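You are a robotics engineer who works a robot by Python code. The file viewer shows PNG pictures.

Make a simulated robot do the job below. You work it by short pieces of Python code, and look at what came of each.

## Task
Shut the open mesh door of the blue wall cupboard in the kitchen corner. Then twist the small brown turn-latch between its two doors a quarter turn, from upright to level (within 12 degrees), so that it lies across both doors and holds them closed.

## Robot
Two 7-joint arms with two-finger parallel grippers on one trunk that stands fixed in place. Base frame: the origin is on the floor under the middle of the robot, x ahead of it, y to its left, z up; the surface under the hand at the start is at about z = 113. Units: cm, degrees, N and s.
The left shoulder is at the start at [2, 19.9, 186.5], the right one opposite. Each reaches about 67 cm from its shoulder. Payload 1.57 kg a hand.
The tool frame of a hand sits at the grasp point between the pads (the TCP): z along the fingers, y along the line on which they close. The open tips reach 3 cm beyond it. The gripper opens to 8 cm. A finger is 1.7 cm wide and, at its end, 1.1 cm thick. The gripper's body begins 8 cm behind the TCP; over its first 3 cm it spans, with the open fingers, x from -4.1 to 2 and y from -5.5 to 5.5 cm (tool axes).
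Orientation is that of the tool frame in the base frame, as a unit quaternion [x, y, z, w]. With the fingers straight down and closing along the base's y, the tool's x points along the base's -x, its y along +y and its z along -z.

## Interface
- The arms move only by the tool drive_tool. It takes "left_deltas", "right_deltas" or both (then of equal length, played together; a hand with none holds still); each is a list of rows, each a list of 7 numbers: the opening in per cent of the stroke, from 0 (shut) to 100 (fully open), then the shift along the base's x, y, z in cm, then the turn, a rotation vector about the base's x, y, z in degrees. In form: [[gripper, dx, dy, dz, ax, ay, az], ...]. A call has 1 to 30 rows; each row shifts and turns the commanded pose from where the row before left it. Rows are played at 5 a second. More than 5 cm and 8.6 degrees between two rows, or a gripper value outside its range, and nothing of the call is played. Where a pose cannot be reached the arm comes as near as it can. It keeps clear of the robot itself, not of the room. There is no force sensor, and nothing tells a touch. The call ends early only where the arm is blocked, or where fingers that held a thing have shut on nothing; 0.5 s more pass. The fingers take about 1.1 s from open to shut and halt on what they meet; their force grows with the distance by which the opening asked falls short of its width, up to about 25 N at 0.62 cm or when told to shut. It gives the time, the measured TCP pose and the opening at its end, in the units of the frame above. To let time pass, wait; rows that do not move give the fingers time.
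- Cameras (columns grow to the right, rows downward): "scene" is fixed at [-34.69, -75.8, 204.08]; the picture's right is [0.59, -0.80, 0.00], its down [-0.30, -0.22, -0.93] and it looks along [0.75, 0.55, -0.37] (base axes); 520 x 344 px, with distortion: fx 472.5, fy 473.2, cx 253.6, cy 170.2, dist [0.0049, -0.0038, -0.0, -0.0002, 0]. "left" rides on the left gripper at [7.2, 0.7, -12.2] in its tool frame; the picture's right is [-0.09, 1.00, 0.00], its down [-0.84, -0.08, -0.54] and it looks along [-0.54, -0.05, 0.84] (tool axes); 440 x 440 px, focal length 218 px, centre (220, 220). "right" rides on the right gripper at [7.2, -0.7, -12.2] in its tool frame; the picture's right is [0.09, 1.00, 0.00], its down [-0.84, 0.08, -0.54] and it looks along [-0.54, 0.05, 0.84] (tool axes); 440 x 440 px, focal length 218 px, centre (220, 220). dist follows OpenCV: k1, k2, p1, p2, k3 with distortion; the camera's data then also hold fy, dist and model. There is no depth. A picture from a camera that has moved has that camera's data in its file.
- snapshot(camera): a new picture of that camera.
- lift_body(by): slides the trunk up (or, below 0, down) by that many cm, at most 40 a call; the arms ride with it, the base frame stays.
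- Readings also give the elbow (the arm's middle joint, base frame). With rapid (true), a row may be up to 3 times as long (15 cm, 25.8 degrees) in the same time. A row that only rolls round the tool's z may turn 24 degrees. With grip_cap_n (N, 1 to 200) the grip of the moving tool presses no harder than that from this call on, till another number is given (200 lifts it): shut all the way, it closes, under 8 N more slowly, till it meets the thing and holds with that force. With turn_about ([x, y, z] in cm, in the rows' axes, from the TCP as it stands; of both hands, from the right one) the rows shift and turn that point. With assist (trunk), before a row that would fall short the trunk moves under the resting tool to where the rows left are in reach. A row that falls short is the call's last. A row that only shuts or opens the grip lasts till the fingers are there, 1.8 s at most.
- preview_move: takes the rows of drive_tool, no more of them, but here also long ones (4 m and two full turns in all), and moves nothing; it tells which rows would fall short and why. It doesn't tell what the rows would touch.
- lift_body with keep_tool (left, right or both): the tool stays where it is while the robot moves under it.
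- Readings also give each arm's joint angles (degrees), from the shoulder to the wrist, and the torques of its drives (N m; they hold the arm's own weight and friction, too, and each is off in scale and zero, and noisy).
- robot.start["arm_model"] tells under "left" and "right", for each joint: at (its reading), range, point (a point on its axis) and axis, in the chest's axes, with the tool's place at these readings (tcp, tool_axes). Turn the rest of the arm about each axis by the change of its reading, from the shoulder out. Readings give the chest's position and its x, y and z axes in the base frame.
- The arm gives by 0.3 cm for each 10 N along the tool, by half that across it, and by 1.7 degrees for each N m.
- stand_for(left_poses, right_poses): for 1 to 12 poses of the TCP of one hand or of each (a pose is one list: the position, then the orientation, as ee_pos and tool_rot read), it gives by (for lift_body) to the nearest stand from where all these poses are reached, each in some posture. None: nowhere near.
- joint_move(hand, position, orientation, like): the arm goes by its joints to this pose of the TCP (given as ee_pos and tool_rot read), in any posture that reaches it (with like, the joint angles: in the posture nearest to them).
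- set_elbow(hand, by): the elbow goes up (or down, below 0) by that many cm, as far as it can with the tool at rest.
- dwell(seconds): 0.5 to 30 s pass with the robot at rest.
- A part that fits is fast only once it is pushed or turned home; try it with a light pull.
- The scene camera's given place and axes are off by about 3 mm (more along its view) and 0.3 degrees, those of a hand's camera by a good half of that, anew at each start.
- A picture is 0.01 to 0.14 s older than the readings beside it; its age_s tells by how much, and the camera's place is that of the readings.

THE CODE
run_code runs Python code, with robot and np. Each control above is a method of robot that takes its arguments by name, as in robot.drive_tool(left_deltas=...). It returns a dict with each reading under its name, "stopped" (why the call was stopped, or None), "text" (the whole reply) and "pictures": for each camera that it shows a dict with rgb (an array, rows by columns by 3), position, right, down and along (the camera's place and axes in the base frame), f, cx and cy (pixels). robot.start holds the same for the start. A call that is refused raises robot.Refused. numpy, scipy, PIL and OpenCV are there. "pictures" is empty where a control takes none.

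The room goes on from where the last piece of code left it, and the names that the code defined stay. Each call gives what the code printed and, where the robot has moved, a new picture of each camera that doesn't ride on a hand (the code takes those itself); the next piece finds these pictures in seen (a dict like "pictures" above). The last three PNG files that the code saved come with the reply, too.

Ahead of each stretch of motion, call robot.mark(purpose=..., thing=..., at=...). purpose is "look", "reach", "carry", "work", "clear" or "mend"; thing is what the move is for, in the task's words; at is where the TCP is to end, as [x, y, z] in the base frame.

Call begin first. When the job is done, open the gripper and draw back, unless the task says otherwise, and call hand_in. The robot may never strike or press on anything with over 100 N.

Request:
begin()

```text
The code runs in /workdir/runs/start0.
time_s: 0.0
left_ee_pos: [29.62, -0.06, 175.23]
left_tool_rot: [0.0, 1.0, 0.0, 0.0]
left_finger_gap: 8.01
left_joint angles: [91.0, 7.0, -68.4, 93.8, -87.4, 111.5, -92.5]
left_joint torques: [8.41, 0.13, 3.92, 0.68, -0.01, -0.02, -0.06]
left_elbow: [26.1, 20.35, 187.89]
right_ee_pos: [38.58, -30.86, 174.98]
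right_tool_rot: [0.0, 1.0, 0.001, -0.001]
right_finger_gap: 8.02
right_joint angles: [93.4, 51.6, -71.7, 76.3, 87.1, -110.9, 24.7]
right_joint torques: [7.7, -0.54, 4.45, 0.0, 0.07, 0.14, -0.02]
right_elbow: [18.65, -37.08, 188.32]
trunk travel left (down, up): [-124.0, 0.0]
chest position: [-0.03, -0.07, 186.39]
chest axes: [[1.0, 0.0, 0.0], [0.0, 1.0, 0.0], [0.0, 0.0, 1.0]]
at 0 s; pictures: scene
```

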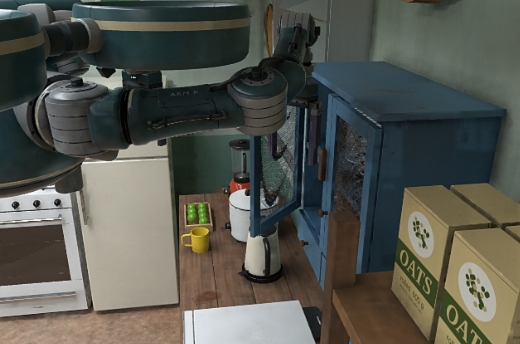

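```python
from PIL import Image
import json
print({k:v for k,v in robot.start.items() if k not in('pictures',)})
def save(p,name,s=2):
    im=Image.fromarray(p['rgb']); im=im.resize((im.width*s,im.height*s),Image.LANCZOS); im.save(name)
P={}
for c in ['scene','left','right']:
    r=robot.snapshot(camera=c); p=r['pictures'][c]; P[c]=p
    print(c,{k:v for k,v in p.items() if k!='rgb'})
    save(p,c+'0.png',3 if c=='scene' else 2)
```

```text
{'stopped': None, 'text': 'time_s: 0.0\nleft_ee_pos: [29.62, -0.06, 175.23]\nleft_tool_rot: [0.0, 1.0, 0.0, 0.0]\nleft_finger_gap: 8.01\nleft_joint angles: [91.0, 7.0, -68.4, 93.8, -87.4, 111.5, -92.5]\nleft_joint torques: [8.41, 0.13, 3.92, 0.68, -0.01, -0.02, -0.06]\nleft_elbow: [26.1, 20.35, 187.89]\nright_ee_pos: [38.58, -30.86, 174.98]\nright_tool_rot: [0.0, 1.0, 0.001, -0.001]\nright_finger_gap: 8.02\nright_joint angles: [93.4, 51.6, -71.7, 76.3, 87.1, -110.9, 24.7]\nright_joint torques: [7.7, -0.54, 4.45, 0.0, 0.07, 0.14, -0.02]\nright_elbow: [18.65, -37.08, 188.32]\ntrunk travel left (down, up): [-124.0, 0.0]\nchest position: [-0.03, -0.07, 186.39]\nchest axes: [[1.0, 0.0, 0.0], [0.0, 1.0, 0.0], [0.0, 0.0, 1.0]]', 'time_s': 0.0, 'left_ee_pos': [29.62, -0.06, 175.23], 'left_tool_rot': [0.0, 1.0, 0.0, 0.0], 'left_finger_gap': 8.01, 'left_joint angles': [91.0, 7.0, -68.4, 93.8, -87.4, 111.5, -92.5], 'left_joint torques': [8.41, 0.13, 3.92, 0.68, -0.01, -0.02, -0.06], 'left_elbow': [26.1, 20.35, 187.89], 'right_ee_pos': [38.58, -30.86, 174.98], 'right_tool_rot': [0.0, 1.0, 0.001, -0.001], 'right_finger_gap': 8.02, 'right_joint angles': [93.4, 51.6, -71.7, 76.3, 87.1, -110.9, 24.7], 'right_joint torques': [7.7, -0.54, 4.45, 0.0, 0.07, 0.14, -0.02], 'right_elbow': [18.65, -37.08, 188.32], 'trunk travel left (down, up)': [-124.0, 0.0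], 'chest position': [-0.03, -0.07, 186.39], 'chest axes': [[1.0, 0.0, 0.0], [0.0, 1.0, 0.0], [0.0, 0.0, 1.0]], 'arm_model': {'left': {'at': [91.0, 7.02, -68.43, 93.84, -87.42, 111.54, -92.48], 'range': [[-66.0, 170.0], [-23.0, 147.0], [-147.0, 147.0], [2.0, 144.0], [-164.0, 164.0], [-115.0, 115.0], [-172.0, 172.0]], 'point': [[2.0, 13.78, 0.0], [2.0, 19.89, 0.0], [9.12, 20.77, 0.12], [26.02, 20.4, 1.38], [28.92, 13.99, 4.09], [29.53, 0.04, 9.6], [29.53, 0.04, 4.1]], 'axis': [[0.0, -1.0, 0.0], [-0.0174, 0.0, 0.9998], [-0.9924, -0.1222, -0.0172], [0.0611, -0.3648, -0.9291], [-0.0406, 0.9291, -0.3675], [0.999, 0.0437, 0.0001], [-0.0001, 0.0004, 1.0]], 'slides': [False, False, False, False, False, False, False], 'tcp': [29.53, 0.03, -11.4], 'tool_axes': [[-1.0, -0.0004, -0.0001], [-0.0004, 1.0, -0.0004], [0.0001, -0.0004, -1.0]]}, 'right': {'at': [93.45, 51.58, -71.71, 76.35, 87.1, -110.9, 24.7], 'range': [[-66.0, 170.0], [-23.0, 147.0], [-147.0, 147.0], [2.0, 144.0], [-164.0, 164.0], [-115.0, 115.0], [-172.0, 172.0]], 'point': [[2.0, -13.78, 0.0], [2.0, -19.89, 0.0], [6.45, -25.52, 0.27], [18.73, -37.09, 1.83], [25.87, -36.7, 4.23], [38.62, -30.87, 9.58], [38.62, -30.86, 4.08]], 'axis': [[0.0, -1.0, 0.0], [0.0602, 0.0, -0.9982], [0.6203, -0.7835, 0.0374], [-0.3026, -0.1951, 0.9329], [0.8496, 0.3885, 0.3568], [0.4162, -0.9093, -0.001], [-0.0003, 0.0009, -1.0]], 'slides': [False, False, False, False, False, False, False], 'tcp': [38.62, -30.85, -11.42], 'tool_axes': [[-1.0, 0.0019, 0.0003], [0.0019, 1.0, 0.0009], [-0.0003, 0.0009, -1.0]]}}}
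scene {'position': array([-34.69, -75.8 , 204.08]), 'right': array([ 0.5936, -0.8047,  0.    ]), 'down': array([-0.2984, -0.2201, -0.9287]), 'along': array([ 0.7474,  0.5513, -0.3708]), 'f': 472.5, 'cx': 253.6, 'cy': 170.2, 'fy': 473.2, 'dist': array([ 0.0049, -0.0038, -0.    , -0.0002,  0.    ]), 'model': 'radial', 'age_s': 0.109}
left {'position': array([ 22.47,   0.73, 187.26]), 'right': array([ 9.240e-02,  9.957e-01, -5.000e-04]), 'down': array([ 0.8374, -0.0773,  0.5411]), 'along': array([ 0.5388, -0.0504, -0.8409]), 'f': 217.7, 'cx': 220.0, 'cy': 220.0, 'age_s': 0.115}
right {'position': array([ 31.43, -31.39, 187.33]), 'right': array([-0.0895,  0.996 ,  0.0018]), 'down': array([0.837 , 0.0742, 0.5421]), 'along': array([ 0.5398,  0.0501, -0.8403]), 'f': 217.7, 'cx': 220.0, 'cy': 220.0, 'age_s': 0.112}
at 0 s; pictures: scene0.png, left0.png, right0.png
```

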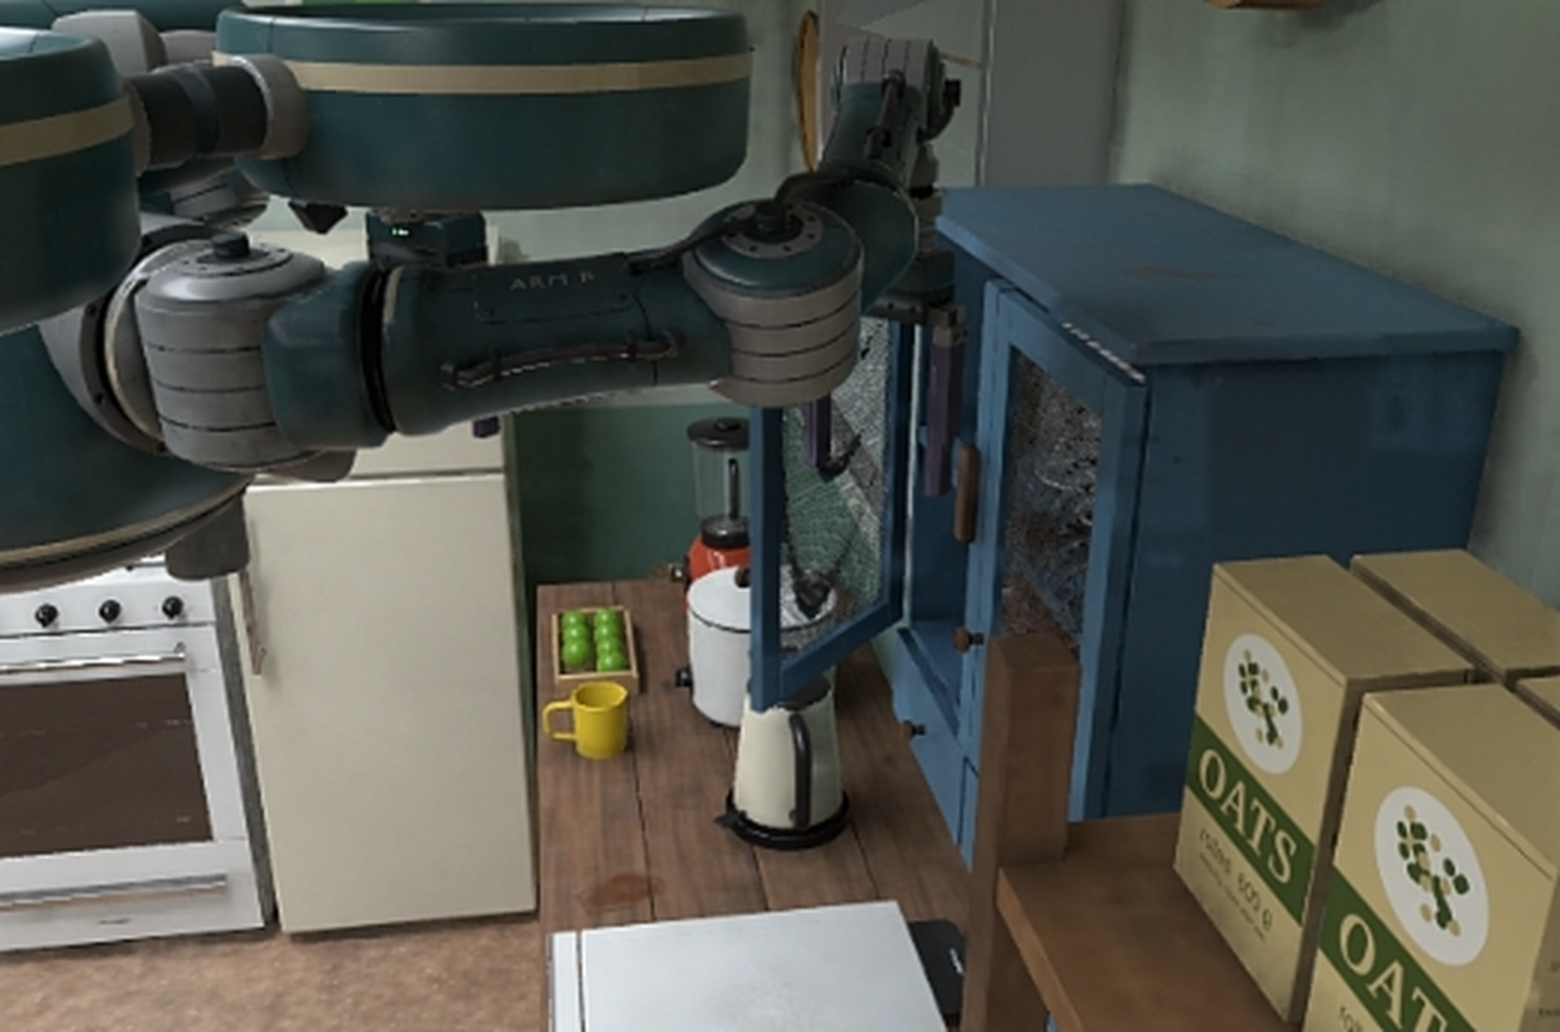

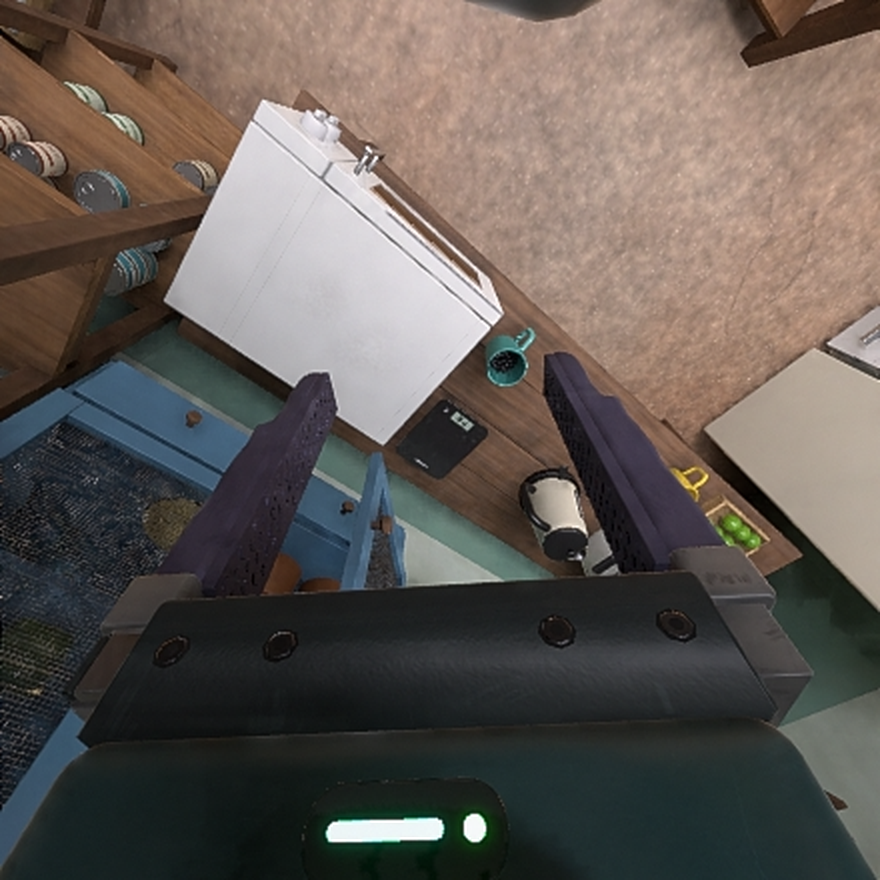

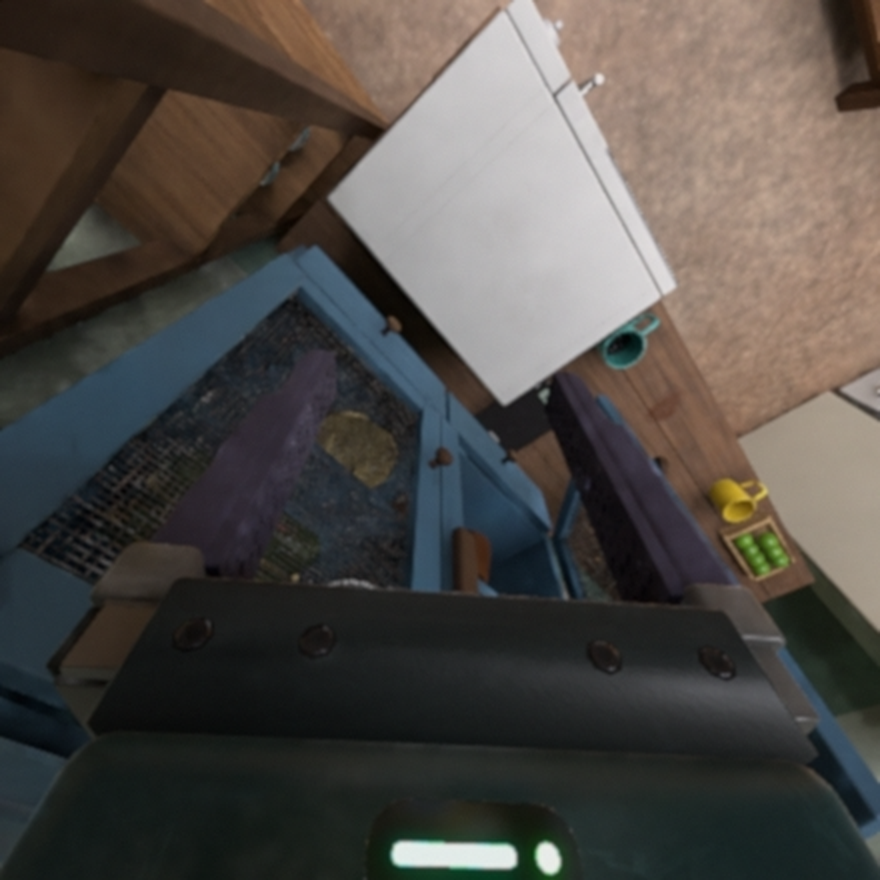

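```python
from PIL import ImageDraw
import cv2
def crop(p,box,name,s=8,grid=10,gain=1.0):
    a=np.clip((p['rgb']/255.)**(1/gain)*255,0,255).astype(np.uint8)
    x0,y0,x1,y1=box
    im=Image.fromarray(a[y0:y1,x0:x1]).resize(((x1-x0)*s,(y1-y0)*s),Image.BICUBIC)
    d=ImageDraw.Draw(im)
    for x in range((x0//grid+1)*grid,x1,grid):
        X=(x-x0+.5)*s; d.line([(X,0),(X,8)],fill='yellow'); d.text((X+2,8),str(x),fill='yellow')
        for y in range((y0//grid+1)*grid,y1,grid):
            Y=(y-y0+.5)*s; d.ellipse([X-1,Y-1,X+1,Y+1],fill='yellow')
    for y in range((y0//grid+1)*grid,y1,grid):
        Y=(y-y0+.5)*s; d.line([(0,Y),(8,Y)],fill='yellow'); d.text((10,Y-5),str(y),fill='yellow')
    im.save(name)
crop(P['scene'],(235,50,400,300),'a.png',6,gain=1.5)
crop(P['left'],(20,170,220,310),'b.png',7,gain=1.3)
crop(P['right'],(130,110,360,310),'c.png',6,gain=1.5)
```

```text
at 0 s; pictures: a.png, b.png, c.png
```

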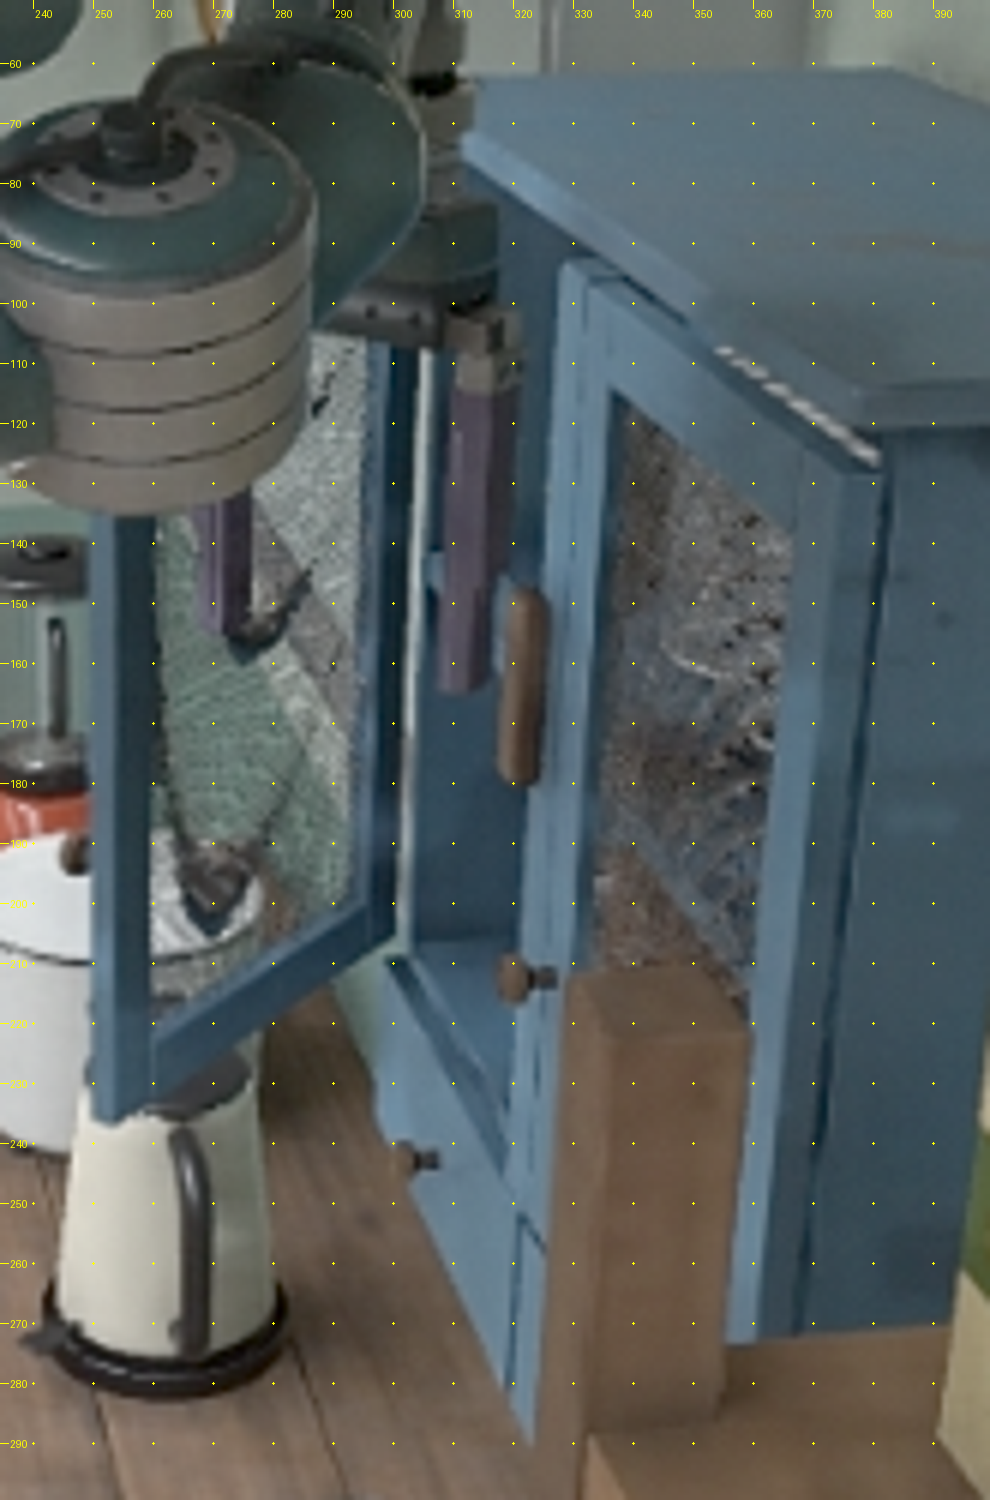

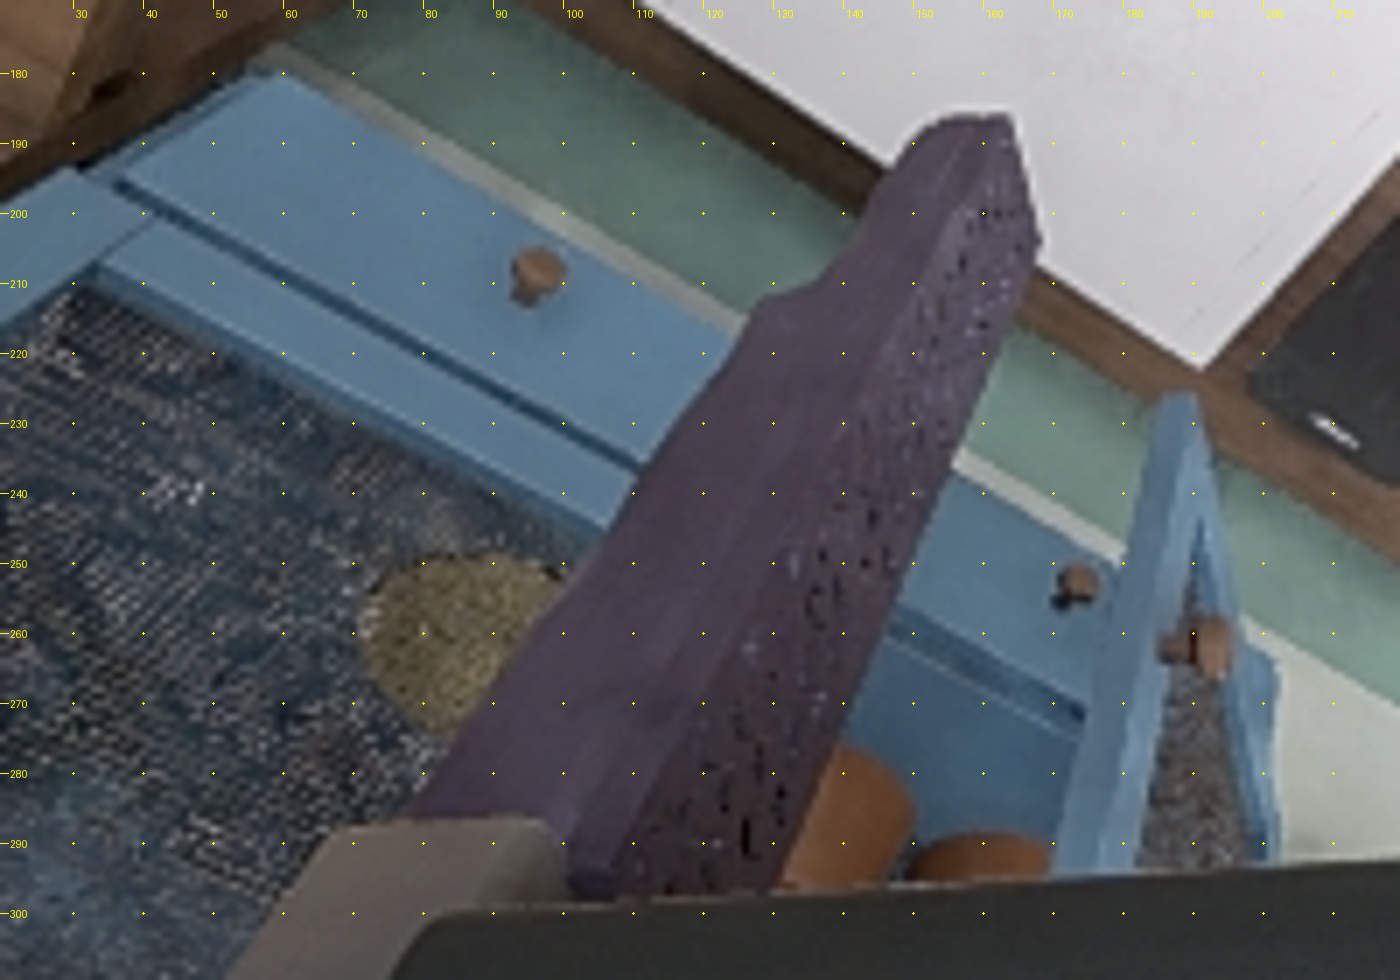

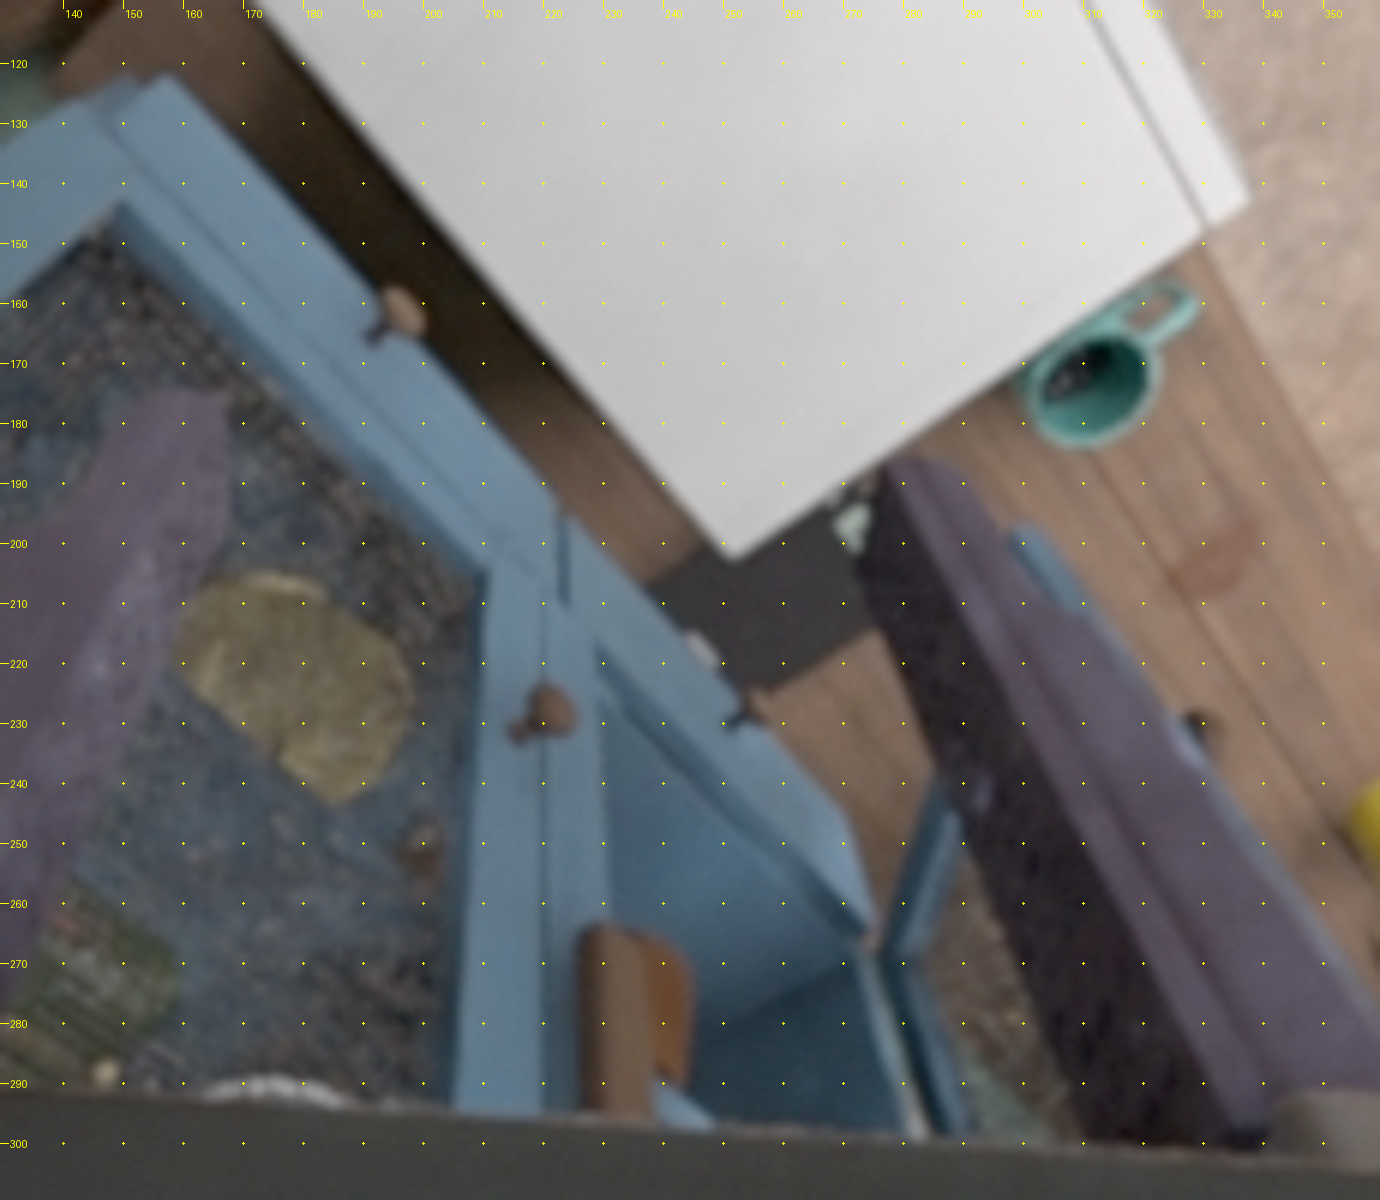

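```python
np.set_printoptions(precision=2,suppress=True)
def ray(p,u,v):
    d=p['along']+p['right']*(u-p['cx'])/p['f']+p['down']*(v-p['cy'])/p.get('fy',p['f'])
    return np.array(p['position'],float),d/np.linalg.norm(d)
def tri(*obs):
    A=np.zeros((3,3));b=np.zeros(3);R=[ray(*o) for o in obs]
    for o,d in R:
        M=np.eye(3)-np.outer(d,d);A+=M;b+=M@o
    X=np.linalg.solve(A,b)
    return X,np.array([np.linalg.norm(np.cross(X-o,d)) for o,d in R])
def proj(p,X):
    d=np.array(X)-p['position'];z=d@p['along']
    return np.array([p['cx']+p['f']*(d@p['right'])/z,p['cy']+p.get('fy',p['f'])*(d@p['down'])/z])
def onplane(p,u,v,P0,n):
    o,d=ray(p,u,v);n=np.array(n,float);return o+d*((np.array(P0)-o)@n)/(d@n)
S,L,Rr=P['scene'],P['left'],P['right']
print('far drawer knob',tri((S,302,242.7),(L,173.5,252.7),(Rr,255.5,227.5)))
print('near drawer knob',tri((L,96.5,208),(Rr,197,161.5)))
print('closed door knob',tri((S,320,212.5),(Rr,221.5,227.5)))
print('open door knob',tri((L,193,262),(Rr,330,232)),tri((S,247,192),(L,193,262),(Rr,330,232)))
print('open door bottom corner outer',tri((S,250.3,236),(L,190,226),(Rr,301,197)))
print('latch bottom',tri((S,320.5,180),(Rr,231,264)))
print('near drawer bottom corner',tri((L,60.5,180),(Rr,158,122)))
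print('far drawer bottom corner',tri((S,297,235),(L,201,264),(Rr,269,245)))
print('mesh corner near bottom',tri((L,33.5,207.5),(Rr,150,143.5)))
print('hinge bottom',tri((S,300,205),(Rr,277,269)))
print('drawers mid bottom',tri((S,318.5,281),(Rr,223.5,194)))
print(proj(S,[38.58,-30.86-4.5,172]),proj(S,[38.58,-30.86+4.5,172]))
```

```text
far drawer knob (array([ 66.25, -17.96, 135.89]), array([0.26, 0.15, 0.12]))
near drawer knob (array([ 48.37, -35.29, 135.95]), array([0.04, 0.04]))
closed door knob (array([ 54.98, -29.01, 153.4 ]), array([0.11, 0.11]))
open door knob (array([ 54.16,  -7.97, 153.34]), array([0.03, 0.03])) (array([ 54.21,  -8.  , 153.33]), array([0.09, 0.03, 0.07]))
open door bottom corner outer (array([ 53.01,  -9.98, 141.36]), array([0.2 , 0.16, 0.25]))
latch bottom (array([ 57.62, -27.23, 160.34]), array([0.16, 0.16]))
near drawer bottom corner (array([ 41.38, -45.26, 130.84]), array([0.14, 0.14]))
far drawer bottom corner (array([ 75.59, -10.99, 131.76]), array([0.14, 0.12, 0.2 ]))
mesh corner near bottom (array([ 42.91, -43.83, 144.06]), array([0.04, 0.04]))
hinge bottom (array([ 76.56, -10.73, 141.6 ]), array([0.3, 0.3]))
drawers mid bottom (array([ 58.36, -27.97, 131.89]), array([0.11, 0.11]))
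[311.77 165.03] [272.26 155.32]
at 0 s; pictures: none, as the robot has not moved
```

```python
U=np.array([1,1,0])/2**.5; N=np.array([-1,1,0])/2**.5
def unz(X): return np.array([X@U,X@N,X[2]])
def W(u,n,z): return U*u+N*n+np.array([0,0,z])
for nm,(u,v),n in [('latch top',(322,147.5),-60.2),('latch bot',(320.5,180.3),-60.2),('stile top',(328,93),-61.2),('door top near',(375,128),-61.2),('door top far',(332.5,96.5),-61.2),('roof corner',(377,114),-61.2)]:
    X=onplane(S,u,v,N*n,N);print(nm,X,unz(X))
def tri2(*obs):
    A=np.zeros((2,2));b=np.zeros(2)
    for ob in obs:
        o,d=ray(*ob);d=d[:2]/np.linalg.norm(d[:2]);M=np.eye(2)-np.outer(d,d);A+=M;b+=M@o[:2]
    X=np.linalg.solve(A,b);o,d=ray(*obs[0]);t=(X-o[:2])@d[:2]/(d[:2]@d[:2])
    return o+t*d
print('post',tri2((S,343,216),(L,0,135)),tri2((S,343,216),(Rr,50,10)))
print('shelf corner',tri2((S,333,290),(L,0,135)))
from scipy.spatial.transform import Rotation as Ro
def toolR(head,pitch=0,roll=0):
    # heading of fingers about z, pitch (down positive), roll about tool z; camera below at roll 0
    R0=np.array([[0,0,1],[0,1,0],[-1,0,0]],float)
    return Ro.from_euler('z',head,degrees=True)*Ro.from_euler('y',pitch,degrees=True)*Ro.from_matrix(R0)*Ro.from_euler('z',roll,degrees=True)
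poses=[list(W(21.5,-57.8,164))+list(toolR(-45,0,r).as_quat()) for r in (0,90,-90)]
poses+= [[52,-6,164]+list(toolR(-20).as_quat()), list(W(25,-58.2,164))+list(toolR(-45).as_quat())]
print(robot.stand_for(right_poses=[[float(x) for x in p] for p in poses])['text'])
crop(S,(305,135,345,225),'a.png',14,grid=5,gain=1.5)
```

```text
latch top [ 58.08 -27.06 168.37] [ 21.93 -60.2  168.37]
latch bot [ 57.88 -27.26 160.25] [ 21.65 -60.2  160.25]
stile top [ 59.52 -27.03 180.86] [ 22.97 -61.2  180.86]
door top near [ 40.18 -46.37 180.81] [ -4.38 -61.2  180.81]
door top far [ 57.16 -29.39 180.82] [ 19.63 -61.2  180.82]
roof corner [ 40.   -46.55 183.33] [ -4.63 -61.2  183.33]
post [ 28.01 -47.29 169.31] [ 27.43 -47.56 169.63]
shelf corner [ 27.93 -46.56 154.91]
by: None
at 0 s; pictures: scene, a.png
```

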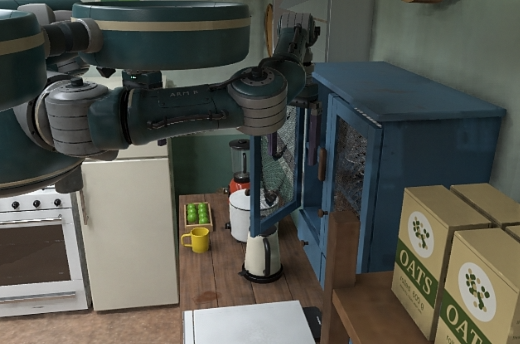

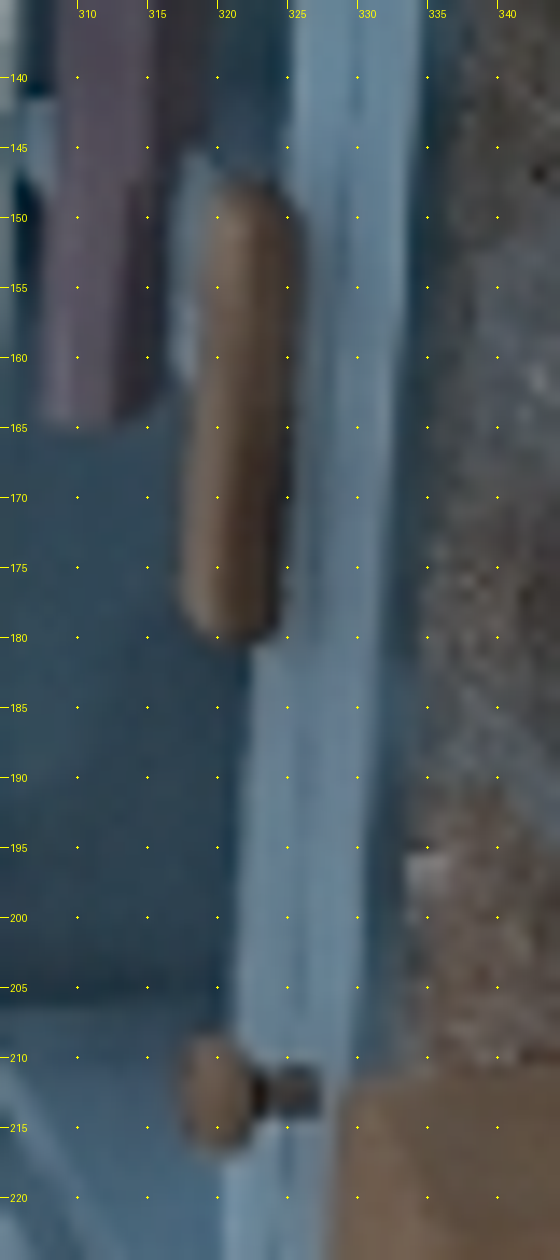

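```python
from scipy.optimize import least_squares
AM=robot.start['arm_model']
def fk(side,q,chest=np.array([0,0,186.4])):
    m=AM[side];R=np.eye(3);t=np.zeros(3);pts=[]
    for i in range(7):
        p=np.array(m['point'][i]);a=np.array(m['axis'][i]);a=a/np.linalg.norm(a)
        pts.append(R@p+t+chest)
        Ri=Ro.from_rotvec(a*np.radians(q[i]-m['at'][i])).as_matrix()
        t=R@(p-Ri@p)+t;R=R@Ri
    return R@np.array(m['tcp'])+t+chest,R@np.array(m['tool_axes']).T,np.array(pts)
def ik(side,pos,rot,q0,cz=186.4,w=0.002):
    rg=np.array(AM[side]['range']);ch=np.array([0,0,cz])
    def f(q):
        p,R,_=fk(side,q,ch)
        return np.r_[p-pos,20*(Ro.from_matrix(R)*rot.inv()).as_rotvec(),w*(q-q0)]
    s=least_squares(f,np.clip(q0,rg[:,0]+.1,rg[:,1]-.1),bounds=(rg[:,0],rg[:,1]))
    return s.x,np.linalg.norm(s.fun[:6]),fk(side,s.x,ch)[2]
q0=np.array(robot.start['right_joint angles'])
for p in poses:
    print(np.array(p),robot.stand_for(right_poses=[[float(x) for x in p]])['text'],'| left',robot.stand_for(left_poses=[[float(x) for x in p]])['text'])
    for cz in (186.4,176,166):
        q,e,pts=ik('right',np.array(p[:3]),Ro.from_quat(p[3:]),q0,cz);print('   ',cz,q,round(e,2),pts[3],pts[5])
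```

```text
[ 56.07 -25.67 164.     0.27   0.65  -0.27   0.65] by: -20.0 | left by: None
    186.4 [  66.47   -1.22 -120.95   24.71    7.64  -75.14  125.15] 0.01 [ 23.35 -17.14 175.63] [ 41.22 -10.82 164.01]
    176 [  80.01   16.78 -103.78   62.76   -0.33  -92.2   109.14] 0.0 [ 25.17 -24.37 171.28] [ 41.22 -10.82 164.  ]
    166 [ 91.11  21.21 -96.96  71.99   3.6  -95.53  95.93] 0.0 [ 25.24 -26.13 166.13] [ 41.22 -10.82 164.  ]
[ 56.07 -25.67 164.     0.65   0.27   0.27   0.65] by: -20.0 | left by: None
    186.4 [ 35.6  -10.63  -2.73  55.09 -89.66 -50.87 172.  ] 2.52 [ 17.8  -15.36 168.82] [ 39.66 -11.86 166.78]
    176 [ 52.74   9.9  -47.6   62.83 -46.98 -80.12 172.  ] 0.01 [ 22.09 -22.1  162.94] [ 41.22 -10.82 164.02]
    166 [ 77.34  20.08 -73.04  72.   -15.87 -94.04 172.  ] 0.0 [ 24.93 -25.76 161.63] [ 41.22 -10.82 164.01]
[ 56.07 -25.67 164.    -0.27   0.65  -0.65   0.27] by: -20.0 | left by: None
    186.4 [  68.08   -2.27 -130.05   24.88   16.2   -74.79   37.29] 0.01 [ 23.47 -16.95 175.94] [ 41.21 -10.83 164.01]
    176 [  88.62   13.31 -121.65   62.79   15.14  -90.96   28.78] 0.0 [ 25.75 -23.24 174.05] [ 41.22 -10.82 164.  ]
    166 [ 101.86   18.23 -116.04   72.02   19.32  -93.28   17.09] 0.0 [ 25.19 -25.15 169.69] [ 41.22 -10.82 164.  ]
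[ 52.    -6.   164.     0.12   0.7   -0.12   0.7 ] by: 0.0 | left by: -20.0
    186.4 [  66.52   -5.62 -116.01   55.56   -8.64  -89.09  121.8 ] 0.0 [ 23.17 -15.21 175.95] [ 32.27   1.18 164.01]
    176 [  78.68    3.7  -104.16   79.27   -6.37  -97.91  106.66] 0.0 [ 25.44 -18.91 170.65] [ 32.27   1.18 164.  ]
    166 [  90.33    6.67  -95.09   87.24    1.51 -100.5    95.1 ] 0.0 [ 26.06 -20.08 165.91] [ 32.27   1.18 164.  ]
[ 58.83 -23.48 164.     0.27   0.65  -0.27   0.65] by: -20.0 | left by: None
    186.4 [  65.81   -7.43 -124.01   13.09   12.13  -65.85  122.39] 1.91 [ 22.78 -14.65 175.46] [ 41.97  -9.78 165.34]
    176 [  80.78    3.16 -110.55   39.28    7.45  -81.45  110.62] 0.0 [ 25.56 -18.77 171.24] [ 43.98  -8.63 164.  ]
    166 [  92.54    9.87 -101.91   53.      8.6   -87.3    97.61] 0.0 [ 26.01 -21.47 166.52] [ 43.98  -8.63 164.  ]
at 0 s; pictures: scene
```

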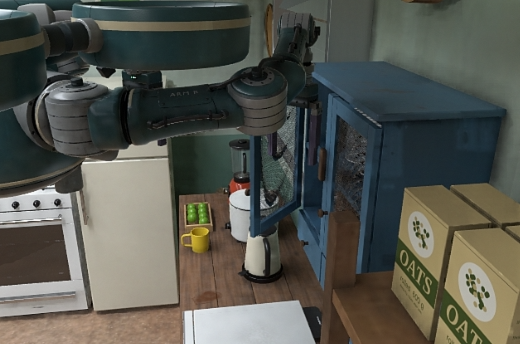

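```python
from scipy.spatial.transform import Slerp
from scipy.interpolate import CubicSpline
def rows_from(p0,r0,traj):
    rows=[];p=np.array(p0,float);r=r0
    for g,pp,rr in traj:
        rows.append([float(g)]+[float(x) for x in (np.array(pp)-p)]+[float(x) for x in (rr*r.inv()).as_rotvec(degrees=True)])
        p=np.array(pp,float);r=rr
    return rows
def ease(n):
    t=np.arange(1,n+1)/n; return (1-np.cos(np.pi*t))/2
def bez(Pts,s):
    Pts=[np.array(p,float) for p in Pts]
    while len(Pts)>1: Pts=[(1-s)*a+s*b for a,b in zip(Pts[:-1],Pts[1:])]
    return Pts[0]
RL=toolR(-45)
def plan1(p0,r0,n=20):
    sl=Slerp([0,1],Ro.concatenate([r0,RL]))
    return [(100-38*min(1,s*1.5),bez([p0,W(16,-38.5,163),W(28.5,-38.8,164.3)],s),sl(s)) for s in ease(n)]
tr=plan1(np.array([38.58,-30.86,160]),Ro.from_quat([0,1,0,0]))
q=q0.copy()
for g,p,r in tr:
    q,e,pts=ik('right',p,r,q,171.4)
    tip=p+r.apply([0,g*.04+1.1,3])
    print(unz(p),'tip',unz(tip),q.round(0),round(e,2),'elb',pts[3],'wr',pts[5])
```

```text
[  5.59 -48.97 160.04] tip [  9.21 -45.42 157.02] [  93.   52.  -72.   78.   87. -111.   26.] 0.0 elb [ 18.64 -37.18 173.21] wr [ 38.38 -30.6  181.04]
[  5.98 -48.59 160.15] tip [  9.64 -45.19 157.07] [  93.   52.  -71.   81.   87. -110.   29.] 0.0 elb [ 18.47 -37.34 173.17] wr [ 37.82 -29.81 181.13]
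[  6.61 -47.98 160.32] tip [ 10.35 -44.83 157.17] [  93.   53.  -71.   86.   86. -109.   33.] 0.0 elb [ 18.28 -37.53 173.13] wr [ 36.92 -28.52 181.24]
[  7.49 -47.18 160.56] tip [ 11.31 -44.38 157.33] [  93.   53.  -71.   92.   84. -107.   40.] 0.0 elb [ 18.16 -37.64 173.1 ] wr [ 35.73 -26.75 181.31]
[  8.59 -46.23 160.84] tip [ 12.5  -43.88 157.55] [  93.   53.  -71.   98.   82. -106.   47.] 0.0 elb [ 18.25 -37.56 173.11] wr [ 34.33 -24.55 181.26]
[  9.89 -45.19 161.16] tip [ 13.89 -43.36 157.84] [  93.   52.  -71.  104.   78. -106.   55.] 0.0 elb [ 18.65 -37.17 173.16] wr [ 32.83 -21.96 181.03]
[ 11.36 -44.13 161.51] tip [ 15.44 -42.87 158.22] [  93.   49.  -72.  110.   73. -106.   64.] 0.0 elb [ 19.43 -36.38 173.23] wr [ 31.33 -19.08 180.53]
[ 12.98 -43.08 161.87] tip [ 17.1  -42.44 158.68] [  94.   45.  -74.  114.   67. -108.   73.] 0.0 elb [ 20.56 -35.08 173.32] wr [ 29.96 -15.98 179.74]
[ 14.7  -42.1  162.23] tip [ 18.84 -42.09 159.23] [  94.   40.  -77.  117.   60. -111.   82.] 0.0 elb [ 21.92 -33.25 173.39] wr [ 28.83 -12.77 178.63]
[ 16.49 -41.23 162.57] tip [ 20.59 -41.82 159.83] [  94.   34.  -80.  117.   53. -115.   89.] 0.0 elb [ 23.28 -30.95 173.41] wr [ 28.02  -9.56 177.22]
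[ 18.3  -40.49 162.9 ] tip [ 22.32 -41.64 160.49] [  99.   27.  -90.  115.   50. -115.   98.] 0.0 elb [ 24.23 -28.42 174.9 ] wr [ 27.61  -6.46 175.58]
[ 20.1  -39.89 163.2 ] tip [ 23.99 -41.54 161.15] [ 103.   20.  -98.  111.   49. -115.  106.] 0.0 elb [ 24.9  -25.48 176.25] wr [ 27.6   -3.55 173.79]
[ 21.82 -39.45 163.46] tip [ 25.69 -41.47 161.79] [ 105.   12. -105.  105.   48. -115.  113.] 0.0 elb [ 25.25 -22.38 177.09] wr [ 27.97  -0.92 171.94]
[ 23.43 -39.14 163.69] tip [ 27.27 -41.47 162.4 ] [ 106.    5. -111.   98.   47. -115.  118.] 0.0 elb [ 25.33 -19.41 177.29] wr [ 28.64   1.38 170.14]
[ 24.88 -38.95 163.88] tip [ 28.67 -41.51 162.94] [ 106.   -2. -115.   91.   46. -115.  120.] 0.0 elb [ 25.22 -16.8  176.9 ] wr [ 29.52   3.32 168.48]
[ 26.13 -38.84 164.04] tip [ 29.86 -41.58 163.41] [ 104.   -7. -118.   83.   44. -115.  121.] 0.0 elb [ 25.02 -14.69 176.08] wr [ 30.46   4.88 167.03]
[ 27.14 -38.8  164.15] tip [ 30.82 -41.66 163.79] [ 103.  -11. -120.   76.   42. -115.  121.] 0.0 elb [ 24.77 -13.04 175.1 ] wr [ 31.36   6.08 165.86]
[ 27.89 -38.79 164.24] tip [ 31.51 -41.73 164.07] [ 101.  -14. -122.   69.   41. -114.  121.] 0.0 elb [ 24.49 -11.82 174.26] wr [ 32.1    6.91 165.  ]
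[ 28.35 -38.8  164.28] tip [ 31.94 -41.78 164.24] [ 100.  -16. -123.   65.   40. -114.  120.] 0.0 elb [ 24.27 -11.06 173.67] wr [ 32.57   7.4  164.48]
[ 28.5 -38.8 164.3] tip [ 32.08 -41.8  164.3 ] [  99.  -17. -124.   64.   39. -113.  120.] 0.0 elb [ 24.18 -10.8  173.46] wr [ 32.74   7.57 164.3 ]
at 0 s; pictures: none, as the robot has not moved
```

```python
robot.mark(purpose='reach',thing='open mesh door of the blue cupboard',at=[48.1,-9.4,164.3])
st=robot.lift_body(by=-15);print(st['text'])
R1=toolR(-22); C1=np.array([52.0,-7.7,164.3]); T1=C1-R1.apply([0,3,3]); print(T1)
def plan1(p0,r0,n=19):
    sl=Slerp([0,1],Ro.concatenate([r0,R1]))
    return [(100-25*min(1,s*1.5),bez([p0,[40,-16,163],T1],s),sl(s)) for s in ease(n)]
pr=np.array(st['right_ee_pos']);rr=Ro.from_quat(st['right_tool_rot']);pl=np.array(st['left_ee_pos']);rl=Ro.from_quat(st['left_tool_rot'])
tr=plan1(pr,rr)
q=np.array(st['right_joint angles'])
for g,p,r in tr:
    q,e,pts=ik('right',p,r,q,st['chest position'][2])
    print(p,q.round(0),round(e,2),'elb',pts[3],'wr',pts[5])
tl=[(100,pl+np.array([2,27,0])*s,rl) for s in np.r_[ease(16),1,1,1]]
RD=rows_from(pr,rr,tr);LD=rows_from(pl,rl,tl)
print(np.linalg.norm(np.array(RD)[:,4:],axis=1).max())
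print(robot.preview_move(left_deltas=LD,right_deltas=RD)['text'])
for c in ['scene','left','right']:
    p=robot.snapshot(camera=c)['pictures'][c];P[c+'1']=p;save(p,c+'1.png',2)
```

```text
time_s: 2.5
left_ee_pos: [29.53, 0.02, 160.02]
left_tool_rot: [0.0, 1.0, 0.0, 0.0]
left_finger_gap: 8.01
left_joint angles: [91.6, 7.0, -68.6, 93.6, -86.8, 111.4, -92.5]
left_joint torques: [7.69, 0.76, 3.55, 0.76, -0.08, -0.11, -0.08]
left_elbow: [26.19, 20.43, 172.92]
right_ee_pos: [38.63, -30.93, 160.22]
right_tool_rot: [0.0, 1.0, 0.001, -0.001]
right_finger_gap: 8.02
right_joint angles: [94.3, 51.5, -72.4, 76.0, 87.6, -110.9, 24.6]
right_joint torques: [7.22, -0.16, 4.2, 0.35, -0.02, 0.25, 0.0]
right_elbow: [18.76, -37.07, 172.93]
trunk travel left (down, up): [-109.0, 15.0]
chest position: [0.02, -0.05, 171.33]
chest axes: [[1.0, 0.0, 0.0], [0.0, 1.0, 0.0], [0.0, 0.0, 1.0]]
[ 48.09  -9.36 164.3 ]
[ 38.65 -30.73 160.26] [  94.   52.  -72.   77.   88. -111.   25.] 0.0 elb [ 18.67 -37.12 173.39] wr [ 38.46 -30.73 181.26]
[ 38.71 -30.13 160.37] [  94.   52.  -72.   80.   87. -110.   28.] 0.0 elb [ 18.47 -37.32 173.33] wr [ 37.86 -29.99 181.35]
[ 38.82 -29.16 160.55] [  94.   53.  -71.   85.   87. -108.   32.] 0.0 elb [ 18.2  -37.58 173.24] wr [ 36.9  -28.8  181.46]
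[ 38.99 -27.87 160.79] [  93.   54.  -71.   91.   85. -106.   38.] 0.0 elb [ 17.96 -37.81 173.16] wr [ 35.62 -27.2  181.51]
[ 39.25 -26.33 161.08] [  93.   54.  -71.   98.   83. -103.   44.] 0.0 elb [ 17.85 -37.91 173.08] wr [ 34.11 -25.23 181.41]
[ 39.6  -24.59 161.4 ] [  93.   54.  -71.  105.   79. -101.   52.] 0.0 elb [ 17.99 -37.8  173.01] wr [ 32.46 -22.98 181.09]
[ 40.05 -22.74 161.75] [  93.   53.  -71.  112.   73. -100.   59.] 0.0 elb [ 18.44 -37.39 172.92] wr [ 30.79 -20.52 180.47]
[ 40.62 -20.84 162.11] [  92.   50.  -72.  117.   66. -100.   67.] 0.0 elb [ 19.22 -36.64 172.79] wr [ 29.23 -17.95 179.51]
[ 41.3  -18.98 162.46] [  92.   46.  -75.  121.   58. -101.   75.] 0.0 elb [ 20.28 -35.49 172.59] wr [ 27.89 -15.37 178.21]
[ 42.08 -17.2  162.8 ] [  91.   42.  -78.  124.   48. -103.   82.] 0.0 elb [ 21.48 -33.99 172.29] wr [ 26.88 -12.86 176.62]
[ 42.94 -15.55 163.11] [  91.   37.  -82.  124.   38. -106.   87.] 0.0 elb [ 22.64 -32.25 171.91] wr [ 26.24 -10.5  174.79]
[ 43.85 -14.07 163.39] [  90.   32.  -86.  123.   29. -108.   91.] 0.0 elb [ 23.63 -30.43 171.49] wr [ 26.    -8.37 172.85]
[ 44.77 -12.79 163.64] [  89.   28.  -90.  120.   21. -110.   95.] 0.0 elb [ 24.4  -28.67 171.08] wr [ 26.1  -6.5 170.9]
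[ 45.66 -11.72 163.84] [  89.   24.  -94.  116.   14. -111.   97.] 0.0 elb [ 24.96 -27.05 170.67] wr [ 26.48  -4.93 169.07]
[ 46.46 -10.85 164.01] [  88.   20.  -98.  112.    8. -111.   99.] 0.0 elb [ 25.34 -25.65 170.29] wr [ 27.03  -3.66 167.44]
[ 47.14 -10.19 164.14] [  88.   17. -100.  108.    4. -111.  101.] 0.0 elb [ 25.58 -24.5  169.95] wr [ 27.62  -2.69 166.1 ]
[ 47.66  -9.72 164.23] [  87.   15. -102.  105.    1. -111.  103.] 0.0 elb [ 25.71 -23.64 169.68] wr [ 28.15  -2.02 165.11]
[ 47.98  -9.45 164.28] [  87.   14. -103.  103.   -0. -111.  103.] 0.0 elb [ 25.78 -23.12 169.5 ] wr [ 28.5   -1.62 164.5 ]
[ 48.09  -9.36 164.3 ] [  87.   13. -103.  102.   -1. -111.  104.] 0.0 elb [ 25.79 -22.94 169.43] wr [ 28.62  -1.49 164.3 ]
7.615343162756745
left hand would fall short: row 6, 7, 8, 9, 10, 11, 12, 13, 14, 15 (row 6: the arm would meet the robot's body; short by 0.9 cm and 0.0 degrees; the last pose is in reach with the trunk moved by 5.0 cm; with assist the robot looks for a place from which the rows are in reach)
right hand would fall short: row 5, 6, 7, 8, 9, 10, 11, 12, 13, 14, 15, 16, 17, 18 (row 5: the arm would meet the robot's body; short by 1.6 cm and 5.0 degrees; no clear posture reaches the last pose from here; it does with the tool turned by [8.0, 20.0, 21.0] degrees about the base axes; with assist the robot looks for a place from which the rows are in reach)
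at 2 s; pictures: scene, scene1.png, left1.png, right1.png
```

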